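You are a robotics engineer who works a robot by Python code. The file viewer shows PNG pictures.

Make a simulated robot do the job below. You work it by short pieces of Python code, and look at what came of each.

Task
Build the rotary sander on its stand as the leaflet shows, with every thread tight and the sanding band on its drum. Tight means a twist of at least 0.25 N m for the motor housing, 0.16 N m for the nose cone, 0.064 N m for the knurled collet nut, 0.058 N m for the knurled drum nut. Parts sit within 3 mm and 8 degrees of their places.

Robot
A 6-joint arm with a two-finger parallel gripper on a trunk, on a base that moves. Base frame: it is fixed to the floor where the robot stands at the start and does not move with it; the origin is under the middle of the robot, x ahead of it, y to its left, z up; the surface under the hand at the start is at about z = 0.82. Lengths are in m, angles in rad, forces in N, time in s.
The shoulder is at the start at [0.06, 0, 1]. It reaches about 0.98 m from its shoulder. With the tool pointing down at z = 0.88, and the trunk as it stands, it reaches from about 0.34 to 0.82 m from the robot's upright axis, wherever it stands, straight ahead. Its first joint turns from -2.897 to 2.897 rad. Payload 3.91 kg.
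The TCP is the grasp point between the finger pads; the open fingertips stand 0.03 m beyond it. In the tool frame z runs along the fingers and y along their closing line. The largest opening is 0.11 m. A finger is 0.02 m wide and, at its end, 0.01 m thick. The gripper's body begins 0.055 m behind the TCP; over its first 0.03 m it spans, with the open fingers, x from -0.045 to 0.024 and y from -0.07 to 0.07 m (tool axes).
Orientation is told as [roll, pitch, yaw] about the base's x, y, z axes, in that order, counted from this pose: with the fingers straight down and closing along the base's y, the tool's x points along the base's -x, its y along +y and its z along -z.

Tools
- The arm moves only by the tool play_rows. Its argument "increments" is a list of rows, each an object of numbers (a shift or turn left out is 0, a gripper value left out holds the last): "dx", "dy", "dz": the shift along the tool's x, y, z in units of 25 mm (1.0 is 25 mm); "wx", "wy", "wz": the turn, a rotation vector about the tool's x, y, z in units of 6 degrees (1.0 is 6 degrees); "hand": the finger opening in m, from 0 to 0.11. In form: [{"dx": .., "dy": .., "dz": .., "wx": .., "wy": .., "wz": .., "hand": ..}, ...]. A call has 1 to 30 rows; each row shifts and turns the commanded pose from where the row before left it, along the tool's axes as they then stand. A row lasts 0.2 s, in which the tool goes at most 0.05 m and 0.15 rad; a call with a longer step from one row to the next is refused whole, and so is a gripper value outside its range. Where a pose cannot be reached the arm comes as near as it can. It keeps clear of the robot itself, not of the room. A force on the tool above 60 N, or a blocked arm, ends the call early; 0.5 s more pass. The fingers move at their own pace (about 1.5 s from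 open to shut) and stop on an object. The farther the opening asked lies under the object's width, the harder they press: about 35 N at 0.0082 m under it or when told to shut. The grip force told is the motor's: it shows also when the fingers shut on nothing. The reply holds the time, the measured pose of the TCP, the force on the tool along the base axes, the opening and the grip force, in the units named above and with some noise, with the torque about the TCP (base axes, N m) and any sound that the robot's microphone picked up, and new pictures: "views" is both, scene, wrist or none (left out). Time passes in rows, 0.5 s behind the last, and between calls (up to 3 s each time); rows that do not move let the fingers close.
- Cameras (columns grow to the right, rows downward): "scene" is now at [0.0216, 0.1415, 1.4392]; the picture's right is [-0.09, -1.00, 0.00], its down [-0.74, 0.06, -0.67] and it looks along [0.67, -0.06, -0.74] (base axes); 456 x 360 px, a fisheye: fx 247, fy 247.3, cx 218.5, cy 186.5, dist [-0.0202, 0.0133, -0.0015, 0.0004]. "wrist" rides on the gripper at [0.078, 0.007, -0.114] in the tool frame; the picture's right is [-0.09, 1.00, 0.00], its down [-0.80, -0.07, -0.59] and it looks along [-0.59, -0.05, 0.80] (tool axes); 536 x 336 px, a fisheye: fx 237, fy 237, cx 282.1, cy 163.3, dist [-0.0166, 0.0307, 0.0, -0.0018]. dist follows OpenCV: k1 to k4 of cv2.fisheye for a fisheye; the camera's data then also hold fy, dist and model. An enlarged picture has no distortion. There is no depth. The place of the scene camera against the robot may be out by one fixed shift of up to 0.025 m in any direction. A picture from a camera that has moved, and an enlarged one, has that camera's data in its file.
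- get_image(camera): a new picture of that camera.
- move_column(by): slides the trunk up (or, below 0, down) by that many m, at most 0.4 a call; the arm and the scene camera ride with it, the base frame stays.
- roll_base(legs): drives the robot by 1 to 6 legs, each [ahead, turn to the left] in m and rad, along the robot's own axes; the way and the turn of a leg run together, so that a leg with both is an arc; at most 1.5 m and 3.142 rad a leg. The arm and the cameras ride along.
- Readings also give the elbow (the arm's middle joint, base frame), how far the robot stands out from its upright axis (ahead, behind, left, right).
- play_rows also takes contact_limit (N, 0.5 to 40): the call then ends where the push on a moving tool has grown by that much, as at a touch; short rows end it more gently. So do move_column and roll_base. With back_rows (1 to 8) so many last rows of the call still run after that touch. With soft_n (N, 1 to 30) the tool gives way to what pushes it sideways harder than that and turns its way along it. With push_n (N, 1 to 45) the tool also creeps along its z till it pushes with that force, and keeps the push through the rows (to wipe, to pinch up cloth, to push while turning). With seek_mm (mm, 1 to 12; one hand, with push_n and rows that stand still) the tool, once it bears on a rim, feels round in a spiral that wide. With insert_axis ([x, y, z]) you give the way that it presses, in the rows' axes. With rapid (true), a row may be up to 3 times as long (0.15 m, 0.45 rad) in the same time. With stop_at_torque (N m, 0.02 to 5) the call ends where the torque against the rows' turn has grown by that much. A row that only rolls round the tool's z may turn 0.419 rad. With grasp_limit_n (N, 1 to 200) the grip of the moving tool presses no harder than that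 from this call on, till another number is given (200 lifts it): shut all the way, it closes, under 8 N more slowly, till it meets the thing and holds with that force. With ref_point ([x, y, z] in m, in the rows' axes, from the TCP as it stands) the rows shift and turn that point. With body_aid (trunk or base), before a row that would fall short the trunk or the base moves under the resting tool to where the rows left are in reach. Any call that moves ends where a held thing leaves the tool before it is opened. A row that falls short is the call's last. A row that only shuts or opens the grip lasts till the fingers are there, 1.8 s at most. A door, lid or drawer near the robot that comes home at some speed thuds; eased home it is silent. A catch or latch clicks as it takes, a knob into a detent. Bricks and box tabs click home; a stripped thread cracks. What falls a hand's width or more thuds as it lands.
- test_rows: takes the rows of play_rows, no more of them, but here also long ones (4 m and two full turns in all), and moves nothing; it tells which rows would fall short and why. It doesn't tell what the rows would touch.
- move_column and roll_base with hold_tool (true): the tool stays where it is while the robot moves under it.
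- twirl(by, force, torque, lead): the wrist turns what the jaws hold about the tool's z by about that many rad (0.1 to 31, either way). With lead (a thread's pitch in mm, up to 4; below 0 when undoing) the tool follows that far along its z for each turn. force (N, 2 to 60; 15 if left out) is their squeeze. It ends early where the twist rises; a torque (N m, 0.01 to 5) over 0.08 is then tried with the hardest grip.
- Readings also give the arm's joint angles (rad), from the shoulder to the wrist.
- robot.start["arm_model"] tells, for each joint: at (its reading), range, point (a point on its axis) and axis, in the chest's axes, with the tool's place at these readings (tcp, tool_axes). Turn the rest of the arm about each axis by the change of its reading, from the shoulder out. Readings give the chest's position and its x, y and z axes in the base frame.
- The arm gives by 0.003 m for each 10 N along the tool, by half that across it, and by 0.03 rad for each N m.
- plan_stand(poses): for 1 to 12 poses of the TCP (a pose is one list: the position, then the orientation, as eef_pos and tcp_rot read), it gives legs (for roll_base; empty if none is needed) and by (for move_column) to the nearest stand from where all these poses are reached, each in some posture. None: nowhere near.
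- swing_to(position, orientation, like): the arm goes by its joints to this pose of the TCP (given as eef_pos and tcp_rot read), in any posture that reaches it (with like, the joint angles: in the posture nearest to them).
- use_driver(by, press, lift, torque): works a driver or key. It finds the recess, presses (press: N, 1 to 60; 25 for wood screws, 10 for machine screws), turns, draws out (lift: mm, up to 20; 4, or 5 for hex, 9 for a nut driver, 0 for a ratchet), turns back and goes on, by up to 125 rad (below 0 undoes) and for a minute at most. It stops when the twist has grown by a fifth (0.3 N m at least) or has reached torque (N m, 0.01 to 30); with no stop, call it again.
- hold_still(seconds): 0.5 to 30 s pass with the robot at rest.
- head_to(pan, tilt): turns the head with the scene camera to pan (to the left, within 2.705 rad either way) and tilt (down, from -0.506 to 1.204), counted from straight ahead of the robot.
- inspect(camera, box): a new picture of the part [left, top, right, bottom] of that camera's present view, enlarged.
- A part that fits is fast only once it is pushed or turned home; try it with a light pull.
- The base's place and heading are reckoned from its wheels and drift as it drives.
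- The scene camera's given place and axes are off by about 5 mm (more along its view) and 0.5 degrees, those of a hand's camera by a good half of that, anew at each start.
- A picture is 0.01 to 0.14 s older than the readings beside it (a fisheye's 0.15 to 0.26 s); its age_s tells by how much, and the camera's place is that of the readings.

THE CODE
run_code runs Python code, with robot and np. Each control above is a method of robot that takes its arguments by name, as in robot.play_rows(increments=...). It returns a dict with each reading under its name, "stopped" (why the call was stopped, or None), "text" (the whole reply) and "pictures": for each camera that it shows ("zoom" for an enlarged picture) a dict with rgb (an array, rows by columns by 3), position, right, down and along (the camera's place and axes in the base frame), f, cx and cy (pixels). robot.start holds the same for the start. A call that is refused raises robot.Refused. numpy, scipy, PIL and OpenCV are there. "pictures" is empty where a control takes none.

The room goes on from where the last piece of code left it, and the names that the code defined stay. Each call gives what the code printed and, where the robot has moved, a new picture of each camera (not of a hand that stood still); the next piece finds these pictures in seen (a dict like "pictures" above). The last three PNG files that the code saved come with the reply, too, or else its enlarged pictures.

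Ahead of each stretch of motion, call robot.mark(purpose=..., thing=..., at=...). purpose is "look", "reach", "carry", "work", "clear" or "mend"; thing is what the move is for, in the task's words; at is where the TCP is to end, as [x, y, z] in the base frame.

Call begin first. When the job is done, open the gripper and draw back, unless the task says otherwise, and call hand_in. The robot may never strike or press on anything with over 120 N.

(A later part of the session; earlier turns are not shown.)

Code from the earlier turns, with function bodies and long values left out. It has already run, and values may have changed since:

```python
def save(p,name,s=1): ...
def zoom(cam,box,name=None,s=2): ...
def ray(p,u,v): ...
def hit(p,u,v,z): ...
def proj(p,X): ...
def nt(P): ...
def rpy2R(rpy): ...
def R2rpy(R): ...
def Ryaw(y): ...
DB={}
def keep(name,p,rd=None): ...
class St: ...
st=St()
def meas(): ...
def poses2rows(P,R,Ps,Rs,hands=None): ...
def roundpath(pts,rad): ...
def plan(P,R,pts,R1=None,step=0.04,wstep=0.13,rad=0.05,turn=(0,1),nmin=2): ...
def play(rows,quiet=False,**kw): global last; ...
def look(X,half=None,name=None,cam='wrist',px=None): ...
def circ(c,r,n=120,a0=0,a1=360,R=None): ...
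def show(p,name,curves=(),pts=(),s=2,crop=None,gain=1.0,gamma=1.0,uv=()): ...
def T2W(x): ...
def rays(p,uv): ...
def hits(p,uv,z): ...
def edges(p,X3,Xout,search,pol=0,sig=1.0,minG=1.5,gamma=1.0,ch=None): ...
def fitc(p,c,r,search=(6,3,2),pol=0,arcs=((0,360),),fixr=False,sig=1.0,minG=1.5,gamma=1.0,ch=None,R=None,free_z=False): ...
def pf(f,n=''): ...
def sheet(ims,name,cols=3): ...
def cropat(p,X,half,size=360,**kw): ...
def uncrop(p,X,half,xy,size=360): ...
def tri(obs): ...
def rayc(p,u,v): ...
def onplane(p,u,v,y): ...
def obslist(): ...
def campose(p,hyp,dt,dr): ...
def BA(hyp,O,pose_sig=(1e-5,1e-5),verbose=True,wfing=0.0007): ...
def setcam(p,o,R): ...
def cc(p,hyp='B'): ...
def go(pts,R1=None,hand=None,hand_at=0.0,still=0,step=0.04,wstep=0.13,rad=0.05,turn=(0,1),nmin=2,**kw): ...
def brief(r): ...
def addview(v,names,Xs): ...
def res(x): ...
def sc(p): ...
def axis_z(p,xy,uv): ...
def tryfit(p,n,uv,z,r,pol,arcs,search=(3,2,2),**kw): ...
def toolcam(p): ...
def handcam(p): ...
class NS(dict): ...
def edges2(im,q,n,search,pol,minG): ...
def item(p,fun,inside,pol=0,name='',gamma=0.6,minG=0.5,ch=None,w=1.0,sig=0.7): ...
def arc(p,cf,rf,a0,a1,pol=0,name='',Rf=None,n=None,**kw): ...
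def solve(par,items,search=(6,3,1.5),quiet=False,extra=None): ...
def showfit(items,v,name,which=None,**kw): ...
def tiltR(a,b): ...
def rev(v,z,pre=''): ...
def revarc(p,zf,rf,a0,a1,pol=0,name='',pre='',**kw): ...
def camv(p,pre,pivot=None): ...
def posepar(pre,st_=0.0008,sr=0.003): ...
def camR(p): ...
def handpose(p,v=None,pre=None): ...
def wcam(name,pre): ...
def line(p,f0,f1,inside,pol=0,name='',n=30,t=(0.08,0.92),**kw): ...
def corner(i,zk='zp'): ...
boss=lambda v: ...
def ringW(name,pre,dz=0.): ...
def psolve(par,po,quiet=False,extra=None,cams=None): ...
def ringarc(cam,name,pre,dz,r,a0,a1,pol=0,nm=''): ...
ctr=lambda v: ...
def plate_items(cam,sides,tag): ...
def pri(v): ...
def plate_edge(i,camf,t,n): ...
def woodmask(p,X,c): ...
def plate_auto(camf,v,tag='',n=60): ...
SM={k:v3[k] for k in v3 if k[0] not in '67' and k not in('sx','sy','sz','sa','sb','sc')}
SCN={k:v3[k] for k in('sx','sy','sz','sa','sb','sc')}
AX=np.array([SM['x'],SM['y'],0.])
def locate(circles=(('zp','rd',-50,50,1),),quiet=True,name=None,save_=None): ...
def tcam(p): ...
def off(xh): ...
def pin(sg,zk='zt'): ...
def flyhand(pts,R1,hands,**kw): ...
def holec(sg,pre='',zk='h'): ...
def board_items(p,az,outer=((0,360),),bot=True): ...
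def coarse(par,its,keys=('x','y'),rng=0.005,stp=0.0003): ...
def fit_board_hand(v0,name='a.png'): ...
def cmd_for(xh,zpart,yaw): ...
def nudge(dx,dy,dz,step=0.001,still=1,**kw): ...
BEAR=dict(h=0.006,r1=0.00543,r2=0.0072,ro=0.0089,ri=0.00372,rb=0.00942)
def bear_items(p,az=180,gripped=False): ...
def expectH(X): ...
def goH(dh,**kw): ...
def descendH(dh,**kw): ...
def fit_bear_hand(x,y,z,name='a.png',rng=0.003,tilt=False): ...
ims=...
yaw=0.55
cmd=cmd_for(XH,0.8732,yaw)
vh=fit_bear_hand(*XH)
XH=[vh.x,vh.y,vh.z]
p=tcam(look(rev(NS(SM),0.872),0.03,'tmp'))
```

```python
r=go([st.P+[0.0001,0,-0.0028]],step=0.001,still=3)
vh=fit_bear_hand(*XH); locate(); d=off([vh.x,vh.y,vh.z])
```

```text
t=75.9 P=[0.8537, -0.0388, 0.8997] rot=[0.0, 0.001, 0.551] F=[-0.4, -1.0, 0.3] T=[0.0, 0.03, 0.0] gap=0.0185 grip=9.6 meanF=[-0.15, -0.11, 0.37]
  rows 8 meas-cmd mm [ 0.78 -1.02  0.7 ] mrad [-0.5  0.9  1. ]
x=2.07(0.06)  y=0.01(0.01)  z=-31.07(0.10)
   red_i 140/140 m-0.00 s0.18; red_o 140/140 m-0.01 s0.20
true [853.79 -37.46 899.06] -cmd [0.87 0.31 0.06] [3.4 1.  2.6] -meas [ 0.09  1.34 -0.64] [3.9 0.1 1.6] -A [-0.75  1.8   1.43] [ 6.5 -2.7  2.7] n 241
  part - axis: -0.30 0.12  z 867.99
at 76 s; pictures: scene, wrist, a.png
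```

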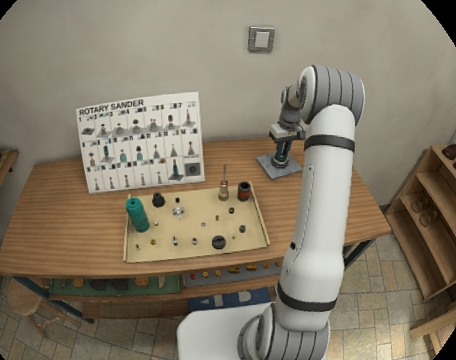

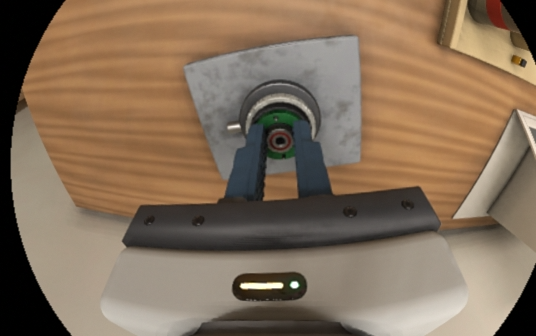

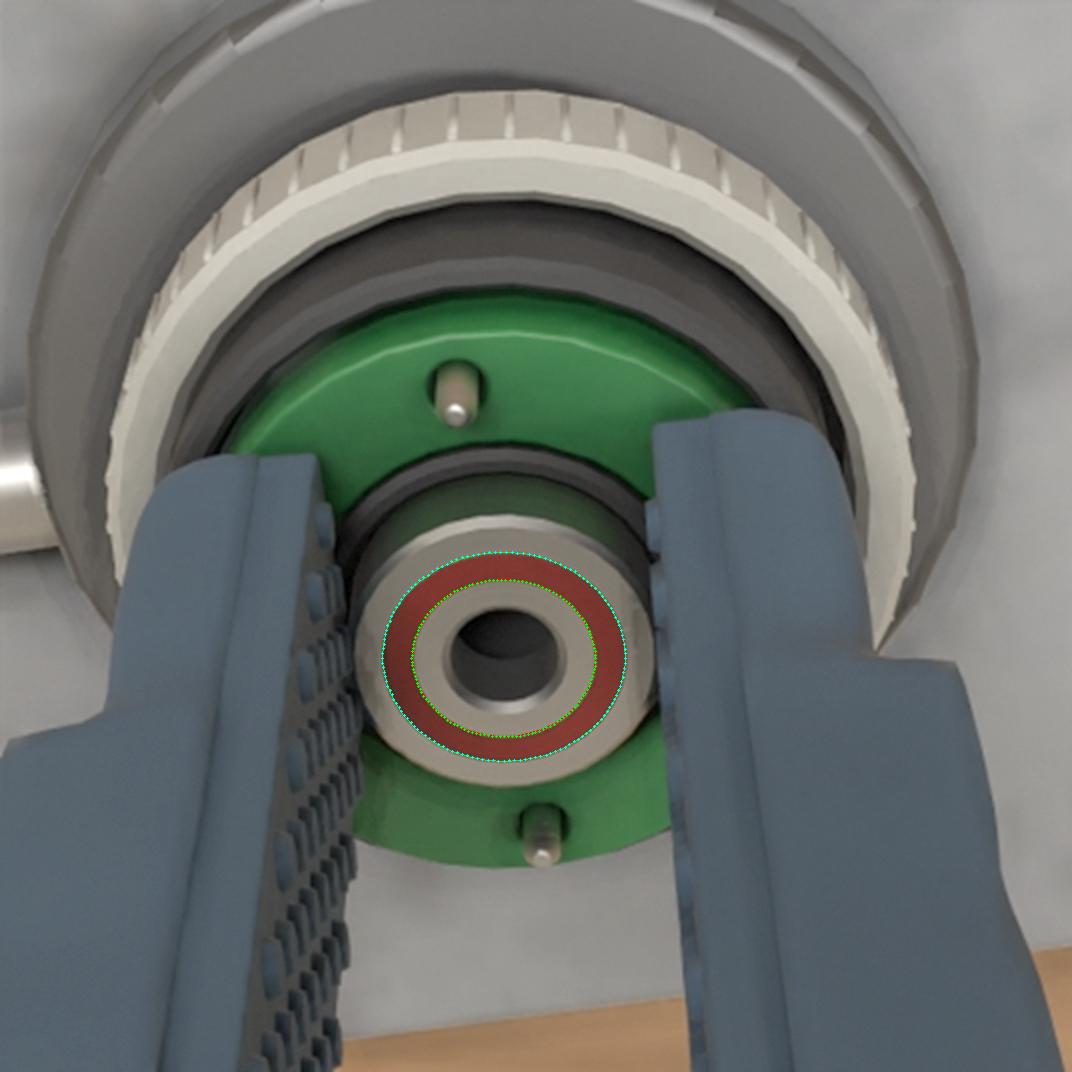

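```python
robot.mark(purpose='clear',thing='the first bearing',at=[0.854,-0.037,0.90])
r=play([{'hand':0.03}])
locate()
p=tcam(look(rev(NS(SM),0.872),0.025,'tmp')); its=bear_items(p)[:2]
v=solve(coarse(dict(BEAR,x=(AX[0],.003),y=(AX[1],.003),z=(0.867,.003),a=(0.,.05),b=(0.,.05)),its,rng=0.002),its,(4,2,1.5)); showfit(its,v,'a.png'); print('AX',AX*1000)
p=cc(DB['w3holder']); show(p,'b.png',gamma=0.6,crop=(180,110,440,360),s=4)
print(hit(p,417/2,367/2,0.842),hit(p,727/2,596/2,0.842))
```

```text
t=76.7 P=[0.8539, -0.0387, 0.8994] rot=[0.0, 0.003, 0.551] F=[0.2, -0.2, 0.0] T=[0.01, 0.02, 0.02] gap=0.0303 grip=0.1 meanF=[-0.16, -0.06, 0.28]
true [854.   -37.39 898.71] -cmd [ 1.09  0.39 -0.29] [3.5 1.2 2.5] -meas [ 0.1   1.31 -0.69] [ 5.1 -1.3  1.5] -A [-0.7   1.77  1.41] [ 6.8 -2.7  2.5] n 235
x=855.67(0.09)  y=-36.23(0.05)  z=865.88(0.15)  a=5.39(3.17)  b=-0.75(3.15)
   red_i 140/140 m0.08 s0.11; red_o 140/140 m-0.05 s0.12
AX [855.8065 -36.3775   0.    ]
[0.4702 0.096  0.842 ] [0.498  0.1112 0.842 ]
at 77 s; pictures: scene, wrist, a.png, b.png
```

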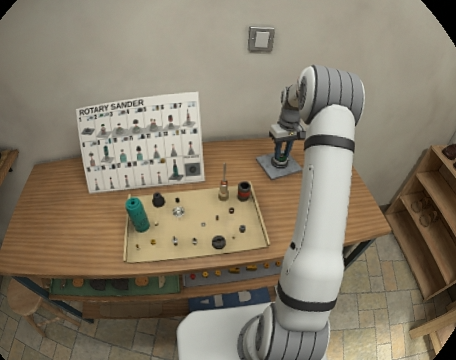

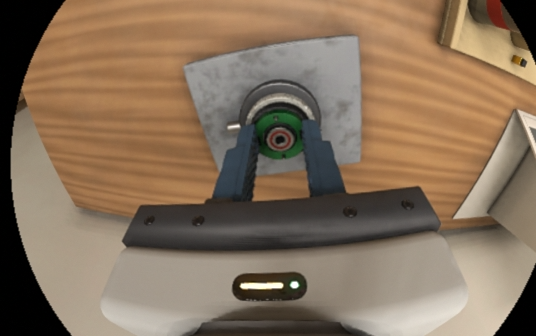

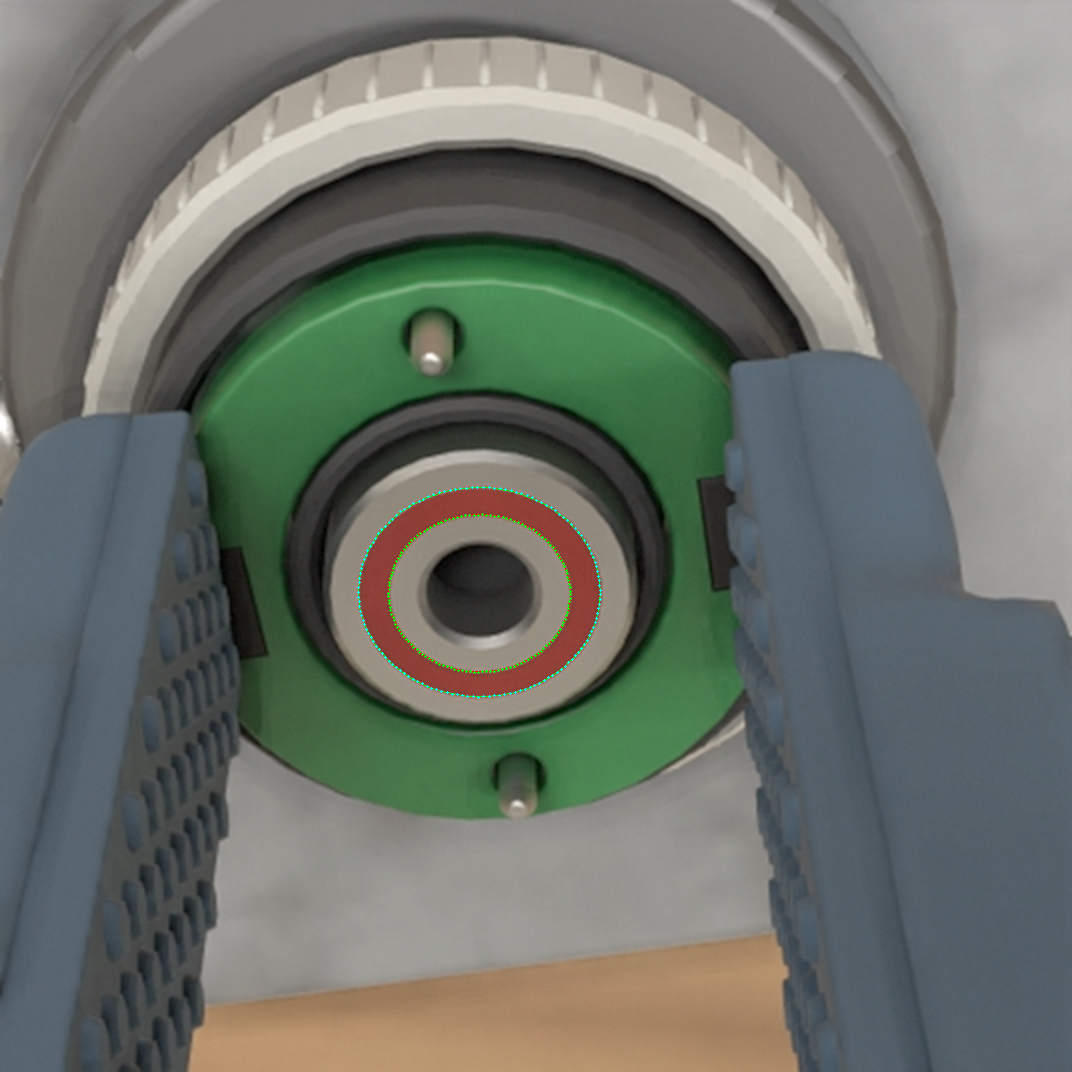

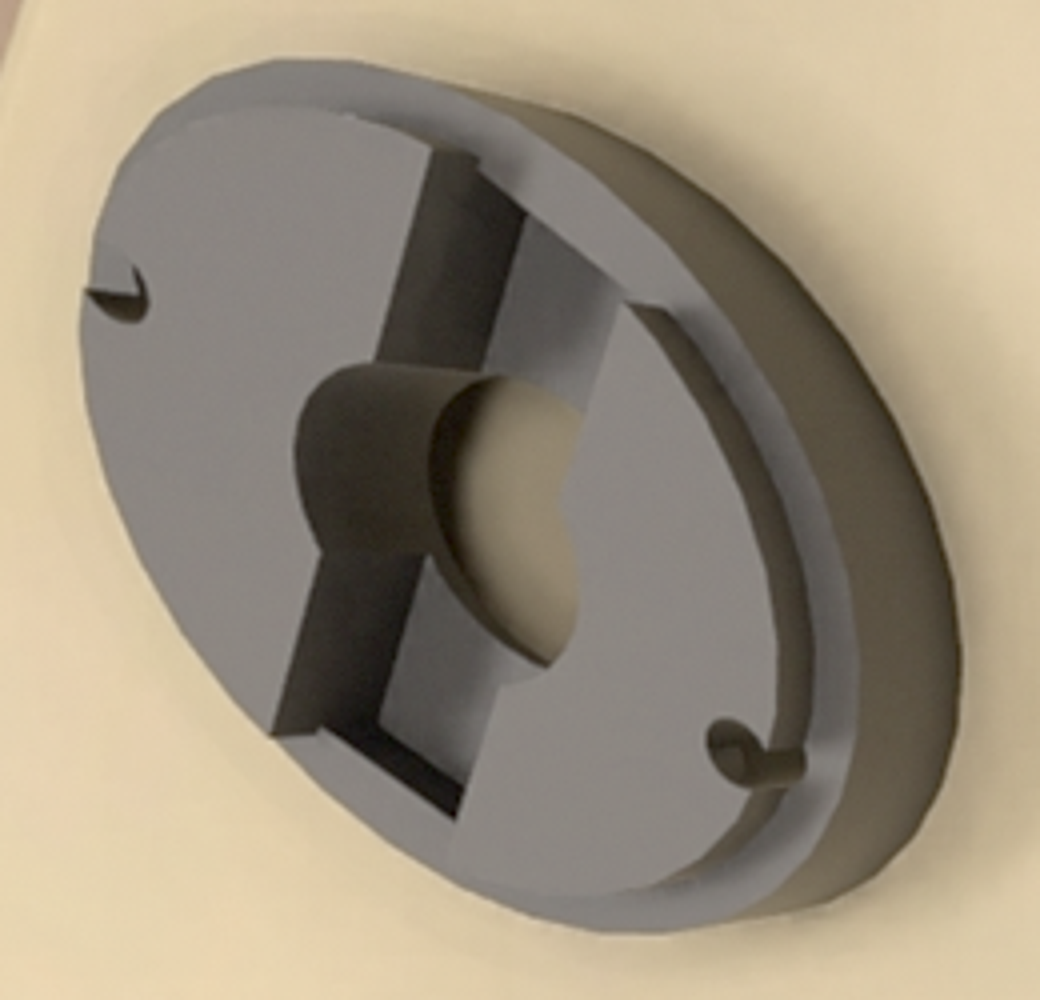

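```python
OFFS=np.array([0.0011,0.0003,-0.0005])
h0=np.array([0.4841,0.1036,0.828])
robot.mark(purpose='reach',thing='the brush holder',at=[h0[0],h0[1],0.863])
r=flyhand([[st.P[0],st.P[1],0.96],[h0[0]-0.001,h0[1],0.96],[h0[0]-0.001,h0[1],0.888]],Ryaw(0.2),[(0.15,0.054)],rad=0.05,turn=(0.15,0.8),still=1)
e=expectH(h0); ph=handcam(look(h0+[0,0,0.008],0.03,'h_h1')); show(ph,'a.png',gamma=0.55); print(e*1000)
ims=[]
for n,X,hf in (('brush1',[0.5638,0.127,0.835],0.02),('spindle',[0.472,0.171,0.84],0.02),('washer',[0.535,0.164,0.83],0.02),('colletnut',[0.5425,0.0495,0.84],0.02)):
    q=cc(look(X,hf,'w30'+n)); ims.append(show(q,None,s=1,pts=[X],gamma=0.8))
sheet(ims,'b.png',2)
```

```text
t=80.3 P=[0.4832, 0.1005, 0.8874] rot=[-0.005, 0.001, 0.202] F=[0.3, 0.0, 0.1] T=[-0.01, 0.01, 0.06] gap=0.054 grip=0.0
  rows 17 meas-cmd [ 0.1 -3.1 -0.6]
[  1.563    3.1534 -59.3834]
at 80 s; pictures: scene, wrist, a.png, b.png
```

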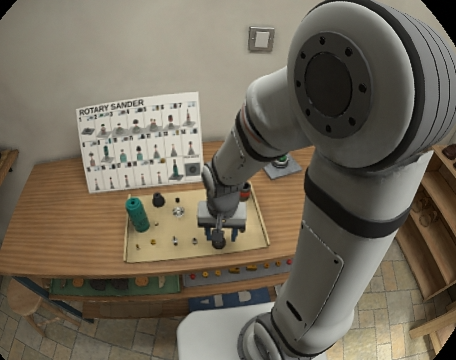

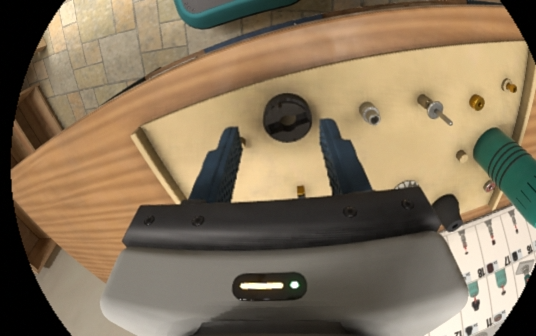

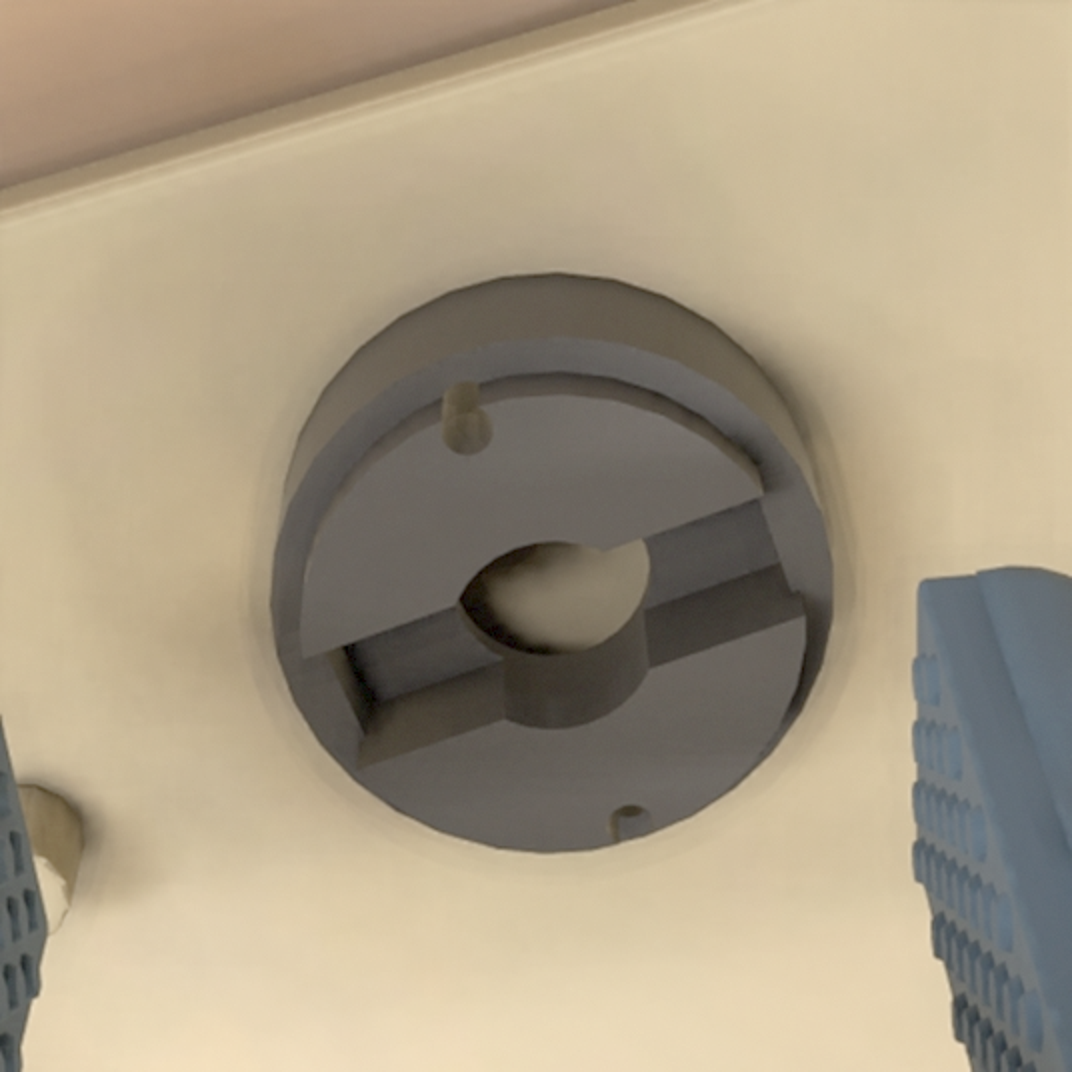

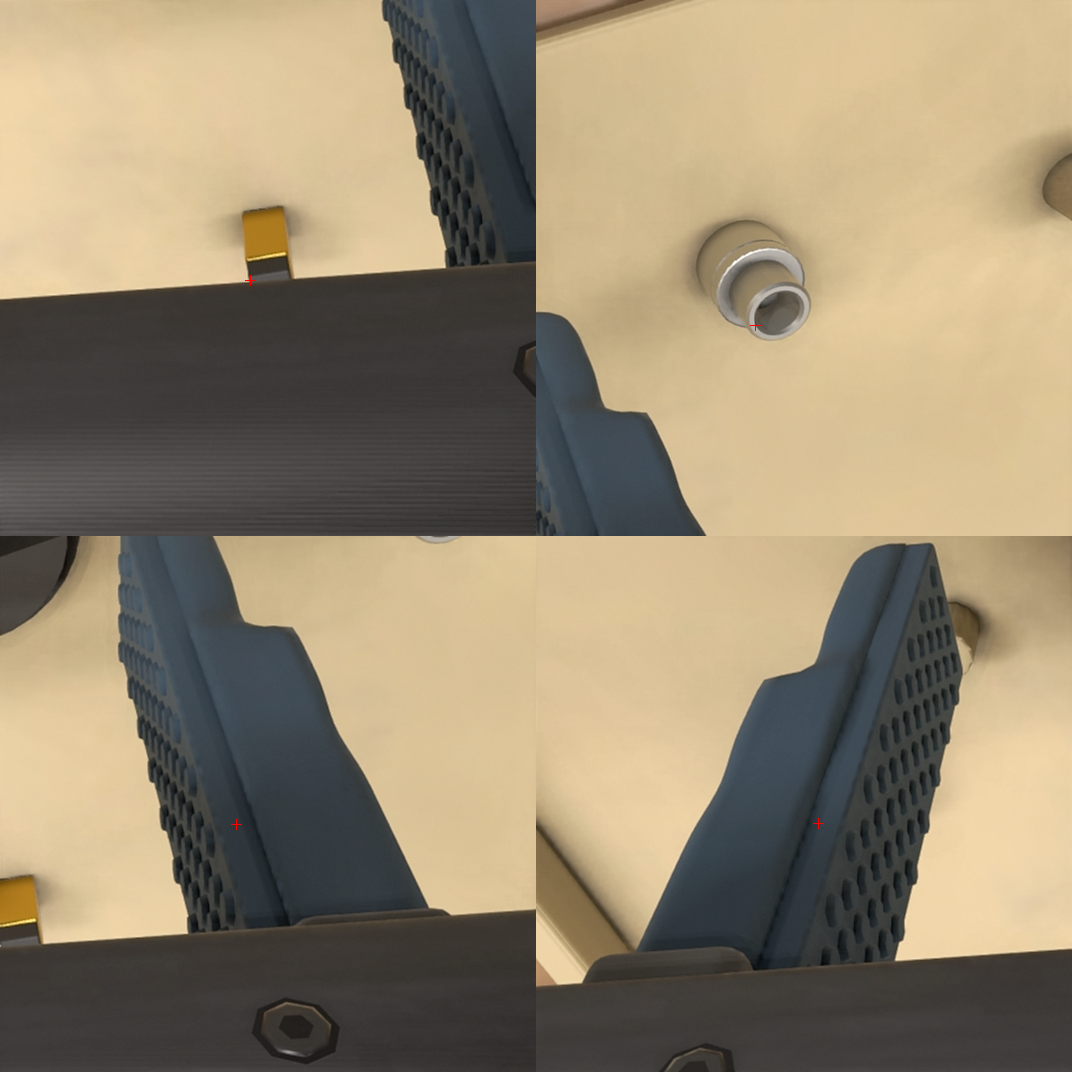

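```python
def loc(v,a,b,z,pre=''):  # a along the holes' line, b along the slot
    c,s=np.cos(v.t),np.sin(v.t); return rev(v,0,pre)+tiltR(v.get(pre+'a',0),v.get(pre+'b',0))@np.array([a*c-b*s,a*s+b*c,z])
def holder_items(p,t,az=180,full=True):
    td=np.degrees(t); k=dict(gamma=0.5,minG=0.3)
    its=[revarc(p,0,'ro',az-60,az+60,0,'bot',**k),revarc(p,'h1','ro',az-55,az+55,0,'sh',**k),revarc(p,'h2','rsp',az-50,td+170,0,'sp',**k),revarc(p,'h2','rsp',td+190,az+60,0,'sp',**k),
         revarc(p,'h2','rc',td+180-45,td+180+45,0,'c1',**k),revarc(p,'h2','rc',td-45,td+45,0,'c2',**k),
         arc(p,holec(-1,zk='h2'),lambda v:v.rhh,td-110,td+110,0,'hole',n=20,**k),arc(p,holec(1,zk='h2'),lambda v:v.rhh,td+70,td+290,0,'hole',n=20,**k)]
    if full: its+=[revarc(p,'h1','ro',az+100,az+135,0,'shf',**k),revarc(p,'h1','ro',az-135,az-100,0,'shf',**k)]
    for sa in(-1,1):
        for sb in(-1,1):
            its.append(line(p,lambda v,sa=sa,sb=sb:loc(v,sa*v.w,sb*0.0065,v.h2),lambda v,sa=sa,sb=sb:loc(v,sa*v.w,sb*0.016,v.h2),lambda v,sb=sb:loc(v,0,sb*0.01,v.h2),0,'sl',n=14,**k))
    return its
c=(hit(ph,467/2,430/2,-0.045)+hit(ph,631/2,825/2,-0.045))/2; t0=np.arctan2(*(hit(ph,631/2,825/2,-0.045)-hit(ph,467/2,430/2,-0.045))[1::-1]); print(c,t0)
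vq=psolve(dict(x=(c[0],.005),y=(c[1],.005),z=(-0.0594,.003),h2=(0.0144,.003),h1=(0.0114,.003),rh=0.01563,t=(t0,.1),ro=(0.02,.002),w=(0.0045,.002),rsp=(0.0175,.002),L=(0.016,.002),hf=(0.005,.003)),
  [(ph,holec(-1,zk='h2'),467,430),(ph,holec(1,zk='h2'),631,826),(ph,lambda v:rev(v,0)+[-v.ro,0,0],528,274),(ph,lambda v:rev(v,v.h1)+[-v.ro,0,0],526,338),(ph,lambda v:rev(v,v.h2)+[-v.rsp,0,0],529,395),
   (ph,lambda v:loc(v,-v.w,-np.sqrt(v.rsp**2-v.w**2),v.h2),302,657),(ph,lambda v:loc(v,v.w,-np.sqrt(v.rsp**2-v.w**2),v.h2),357,769),(ph,lambda v:loc(v,-v.w,np.sqrt(v.rsp**2-v.w**2),v.h2),763,497),(ph,lambda v:loc(v,v.w,np.sqrt(v.rsp**2-v.w**2),v.h2),804,614),
   (ph,lambda v:loc(v,v.w,-v.L,v.hf),378,702),(ph,lambda v:loc(v,v.w,-v.L,v.h1),368,745),(ph,lambda v:loc(v,v.w,v.L,v.h1),792,590)])
its=holder_items(ph,vq.t)
vh=solve(dict(x=(vq.x,.003),y=(vq.y,.003),z=(vq.z,.002),h1=(vq.h1,.002),h2=(vq.h2,.002),rh=0.01563,rhh=(0.0018,.0005),t=(vq.t,.1),ro=(vq.ro,.001),rsp=(vq.rsp,.001),rc=(0.007,.001),w=(vq.w,.001)),its,(5,3,1.5)); showfit(its,vh,'a.png',gamma=0.5)
```

```text
[-0.0008  0.0059 -0.045 ] 0.2849008756276522
x=-0.42(0.47)  y=5.84(0.04)  z=-60.92(1.15)  h2=15.07(0.56)  h1=11.74(0.38)  t=285.27(3.07)  ro=19.35(0.20)  w=4.59(0.08)  rsp=16.82(0.12)  L=15.51(0.14)  hf=5.60(0.54)
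   res [-0.2 -0.5  0.  -0.6 -0.6  0.1  1.7 -0.1  2.2  0.4  0.7  0.9 -0.1  0.6 -0.2 -1.7  0.5  0.1 -3.9 -0.1 -0.3 -0.7 -0.7  2.7]
x=0.06(0.20)  y=5.81(0.01)  z=-62.76(0.44)  h1=11.95(0.07)  h2=16.04(0.07)  rhh=1.59(0.03)  t=284.03(0.80)  ro=19.22(0.05)  rsp=16.97(0.04)  rc=6.94(0.02)  w=4.58(0.02)
   bot 43/46 m-0.00 s0.34; sh 42/42 m-0.00 s0.28; sp 21/21 m0.06 s0.17; sp 10/13 m-0.27 s0.39; c1 35/35 m0.04 s0.17; c2 35/35 m-0.02 s0.08; hole 20/20 m-0.00 s0.28; hole 17/20 m0.07 s0.44; shf 13/13 m0.06 s0.18; shf 13/13 m0.06 s0.19; sl 14/14 m-0.14 s0.14; sl 14/14 m0.00 s0.18; sl 14/14 m0.16 s0.12; sl 14/14 m-0.04 s0.08
at 80 s; pictures: a.png
```

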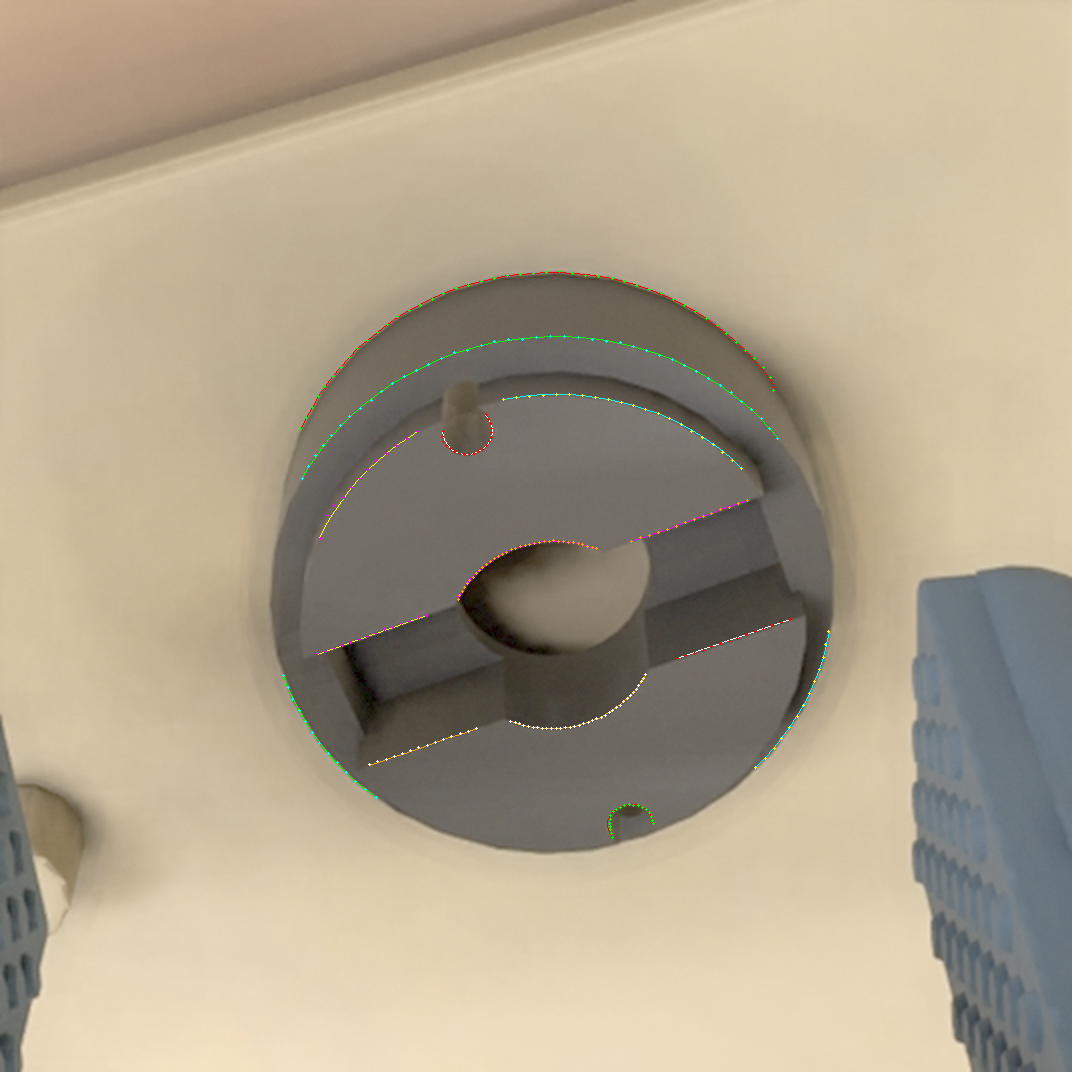

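```python
r=descendH([-0.0007,0.0055,-0.0270],hand=0.048,hand_at=0.6,step=0.009,still=1)
ph2=handcam(look(T2W([0,0,0.024]),0.03,'h_h2'))
HOLD={k:vh[k] for k in('h1','h2','rh','rhh','ro','rsp','rc','w')}
its=holder_items(ph2,vh.t)
v=solve(coarse(dict(HOLD,x=(0.,.003),y=(0.,.003),z=(-0.0355,.003),t=(vh.t,.1)),its,rng=0.003),its,(5,3,1.5))
if abs(v.y)<0.003 and abs(v.x)<0.004:
    r=play([{'hand':0.028},{'dx':0.}],grasp_limit_n=15)
    ph2=handcam(look(T2W([0,0,0.024]),0.03,'h_h3')); its=holder_items(ph2,vh.t,full=False)
    vh=solve(coarse(dict(HOLD,x=(v.x,.003),y=(0.,.003),z=(v.z,.003),t=(vh.t,.1)),its,rng=0.002),its,(4,2.5,1.5)); v=vh
showfit(its,v,'a.png',gamma=0.5)
```

```text
t=81.7 P=[0.4824, 0.1066, 0.8613] rot=[-0.005, 0.001, 0.202] F=[0.0, 0.0, 0.0] T=[0.02, -0.01, -0.01] gap=0.0483 grip=0.0
  rows 7 meas-cmd mm [ 1.08 -2.25  0.3 ] mrad [-5.1 -0.   2. ]
x=1.65(0.03)  y=-1.11(0.01)  z=-34.32(0.05)  t=284.22(0.78)
   bot 43/46 m-0.01 s0.34; sh 41/42 m0.03 s0.39; sp 21/21 m0.21 s0.19; sp 10/13 m-0.24 s0.35; c1 35/35 m-0.06 s0.16; c2 35/35 m-0.03 s0.14; hole 20/20 m-0.12 s0.32; hole 13/20 m0.21 s0.59; shf 13/13 m0.13 s0.37; shf 13/13 m-0.06 s0.17; sl 14/14 m-0.03 s0.18; sl 14/14 m0.07 s0.20; sl 14/14 m0.12 s0.15; sl 14/14 m-0.07 s0.09
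t=83.2 P=[0.4825, 0.1068, 0.8617] rot=[-0.005, 0.001, 0.202] F=[-0.2, 0.0, 0.1] T=[-0.01, 0.0, 0.02] gap=0.0382 grip=13.1 meanF=[-0.09, -0.07, -0.04]
x=1.83(0.03)  y=-0.01(0.01)  z=-31.94(0.05)  t=288.02(0.79)
   bot 43/46 m-0.21 s0.46; sh 40/42 m0.11 s0.37; sp 21/21 m0.27 s0.24; sp 9/13 m-0.22 s0.54; c1 35/35 m-0.04 s0.14; c2 35/35 m-0.00 s0.12; hole 18/20 m-0.29 s0.32; hole 13/20 m-0.10 s0.68; sl 13/14 m0.17 s0.18; sl 14/14 m0.02 s0.13; sl 14/14 m0.18 s0.11; sl 14/14 m-0.11 s0.10
at 83 s; pictures: scene, wrist, a.png
```

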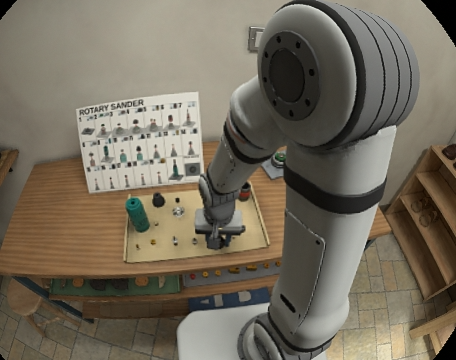

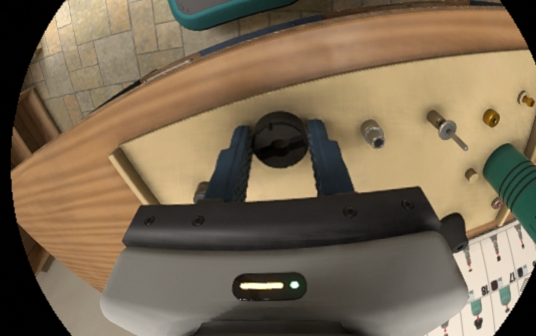

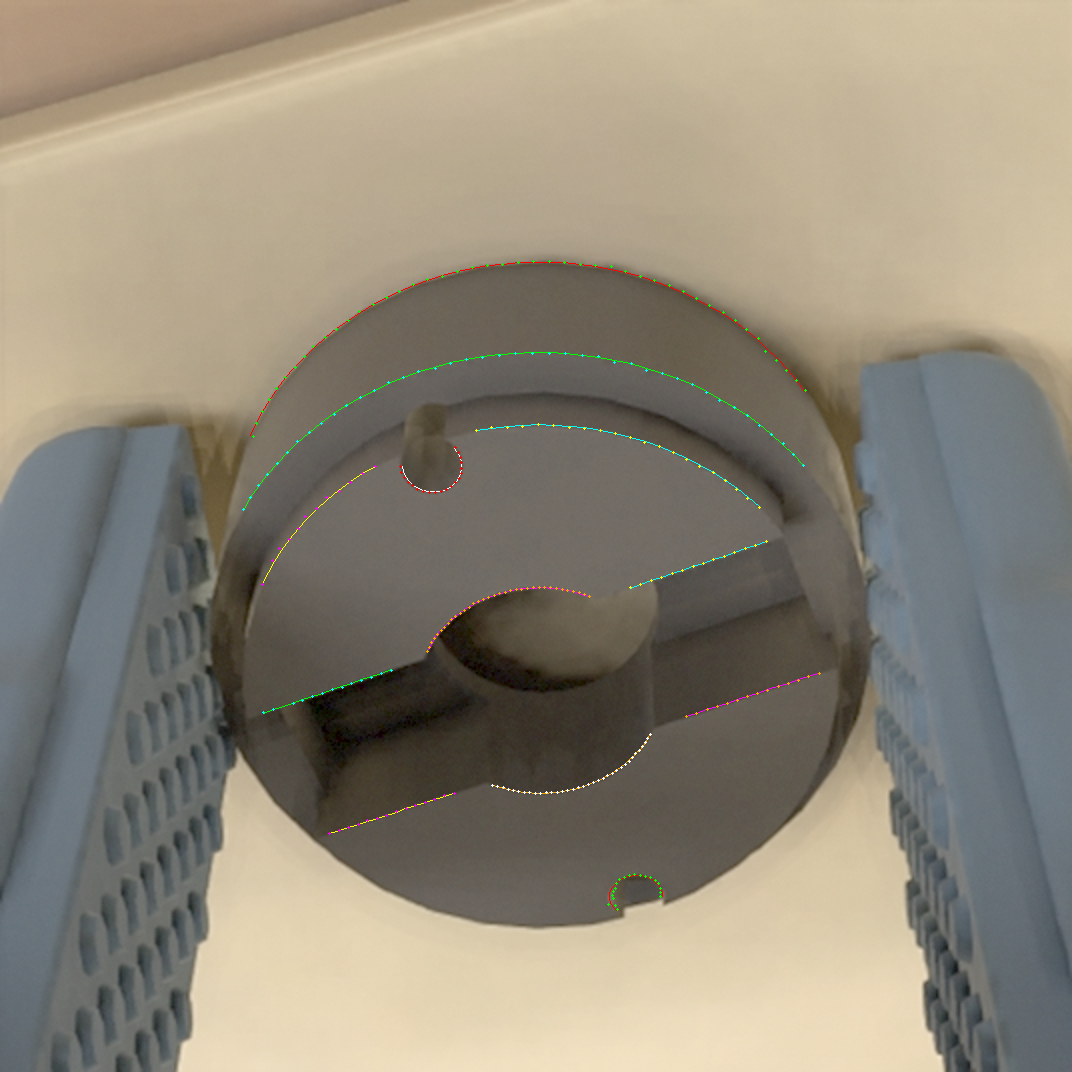

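```python
ims=[]
for nm,full in (('h_h2',True),('h_h3',False)):
    ph2=handcam(DB[nm]); its=holder_items(ph2,vh.t,full=full)+[revarc(ph2,'h2','rsp',-50,5,0,'spf',gamma=0.5),revarc(ph2,'h2','rsp',28,45,0,'spf',gamma=0.5)]
    v=solve(dict(HOLD,x=(0.0017,.003),y=(-0.0011 if full else 0.,.003),z=(-0.0343 if full else -0.032,.003),t=(vh.t,.1),a=(0.,.05),b=(0.,.05)),its,(4,2.5,1.5))
    ims.append(showfit(its,v,None,s=1.5,gamma=0.6)); print(ph2['f'],ph2['cx'],ph2['cy'])
sheet(ims,'a.png',2)
```

```text
x=1.63(0.03)  y=-1.07(0.02)  z=-34.36(0.05)  t=285.59(0.86)  a=2.92(1.17)  b=2.24(0.86)
   bot 44/46 m0.05 s0.36; sh 41/42 m-0.06 s0.38; sp 21/21 m0.07 s0.19; sp 10/13 m-0.24 s0.38; c1 35/35 m-0.09 s0.19; c2 35/35 m-0.13 s0.13; hole 20/20 m-0.03 s0.29; hole 13/20 m0.28 s0.49; shf 12/13 m-0.23 s0.34; shf 13/13 m-0.05 s0.16; sl 14/14 m0.03 s0.17; sl 14/14 m0.03 s0.18; sl 14/14 m-0.02 s0.15; sl 14/14 m-0.12 s0.08; spf 21/21 m0.39 s0.14; spf 8/8 m0.29 s0.41
1347.4 280.8 432.2
x=1.77(0.03)  y=0.07(0.03)  z=-31.96(0.05)  t=290.55(0.99)  a=4.29(1.51)  b=4.27(0.86)
   bot 42/46 m0.03 s0.42; sh 41/42 m-0.00 s0.36; sp 21/21 m0.01 s0.24; sp 9/13 m-0.29 s0.52; c1 35/35 m-0.08 s0.15; c2 35/35 m-0.14 s0.13; hole 20/20 m-0.20 s0.34; hole 13/20 m0.27 s0.47; sl 13/14 m0.18 s0.18; sl 14/14 m-0.06 s0.12; sl 14/14 m-0.00 s0.10; sl 14/14 m-0.13 s0.09; spf 21/21 m0.26 s0.19; spf 8/8 m0.46 s0.27
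1347.4 280.8 432.2
at 83 s; pictures: a.png
```

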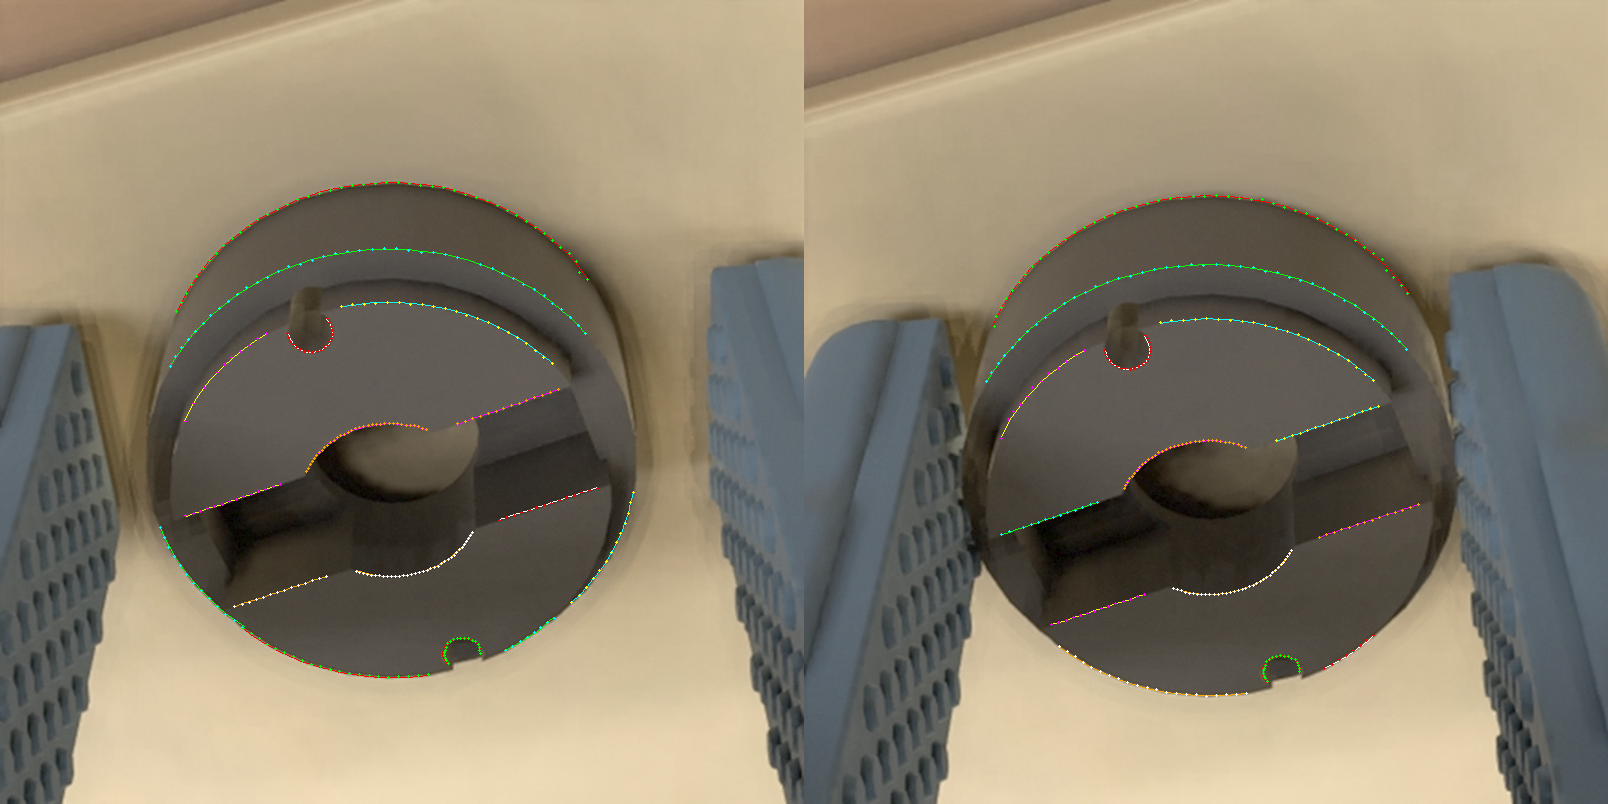

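```python
XH=[0.0018,0,-0.03195]; yaw=0.628-0.289-0.001; cmd=cmd_for(XH,0.8768,yaw)
robot.mark(purpose='carry',thing='the brush holder',at=list(cmd_for(XH,0.8686,yaw)))
r=go([[st.P[0],st.P[1],0.96],[cmd[0],cmd[1],0.96],cmd],Ryaw(yaw),rad=0.05,turn=(0.22,0.8),still=2)
def fit_holder_hand(v0,name='a.png'):
    ph2=handcam(look(T2W([0,0,0.024]),0.03,'h_h4')); its=holder_items(ph2,v0.t,full=False)
    v=solve(dict(HOLD,x=(v0.x,.003),y=(v0.y,.003),z=(v0.z,.003),t=(v0.t,.1),a=(0.,.02),b=(0.,.02)),its,(5,2.5,1.5)); showfit(its,v,name,gamma=0.5); return v
vh=fit_holder_hand(vh); XH=[vh.x,vh.y,vh.z]
locate(); d=off(XH); print('angle',vh.t+np.arctan2(st.tR[1,0],st.tR[0,0]))
def scenecam(name,box=(250,125,320,195),circles=(('zp','rd',110,250,1),)):
    p=keep(name,zoom('scene',box)); camf=camv(sc(p),'s'); par={**SM,**{k:(SCN[k],0.003 if k[1] in 'xyz' else 0.002) for k in SCN}}
    v=NS({**SM,**SCN}); its=plate_auto(camf,v)+[revarc(camf,z,r_,a0,a1,pol,z) for z,r_,a0,a1,pol in circles]
    v=solve(par,its,(3,2,1.5),quiet=True); SCN.update({k:v[k] for k in SCN}); return camf(v)
ps=scenecam('s30'); X=st.tP+st.tR@np.array(XH)
show(ps,'b.png',[circ(X,HOLD['ro'],a0=100,a1=260),circ(X+[0,0,HOLD['h1']],HOLD['ro'],a0=100,a1=260),circ(rev(NS(SM),SM['zp']),SM['rd'],a0=100,a1=260)],gamma=0.5,crop=(110,130,290,310),s=5.5)
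```

```text
t=86.9 P=[0.8531, -0.039, 0.909] rot=[0.0, -0.003, 0.333] F=[1.2, 0.2, -0.4] T=[0.02, 0.01, -0.02] gap=0.0382 grip=13.7 meanF=[-0.17, -0.15, -0.34]
  rows 18 meas-cmd mm [ 0.09 -1.73 -0.25] mrad [ 1.  -2.8 -5. ]
x=1.75(0.04)  y=0.04(0.02)  z=-31.85(0.05)  t=289.12(0.91)  a=3.29(1.41)  b=4.49(0.93)
   bot 44/46 m0.02 s0.32; sh 42/42 m0.07 s0.36; sp 21/21 m-0.05 s0.17; sp 12/13 m-0.10 s0.32; c1 29/35 m-0.04 s0.43; c2 35/35 m-0.06 s0.09; hole 20/20 m-0.17 s0.36; hole 20/20 m-0.13 s0.29; sl 14/14 m-0.00 s0.14; sl 14/14 m0.03 s0.09; sl 14/14 m0.06 s0.06; sl 14/14 m0.02 s0.07
true [853.2  -39.27 910.06] -cmd [ 0.19 -1.99  0.81] [ 4.8 -6.2 -3.2] -meas [ 0.1  -0.27  1.06] [ 3.8 -3.4  1.8] -A [-0.87  2.36  1.38] [ 5.6 -4.8  1.9] n 212
  part - axis: -0.77 -2.12  z 878.22
angle 0.6238922052913434
at 87 s; pictures: scene, wrist, a.png, b.png
```

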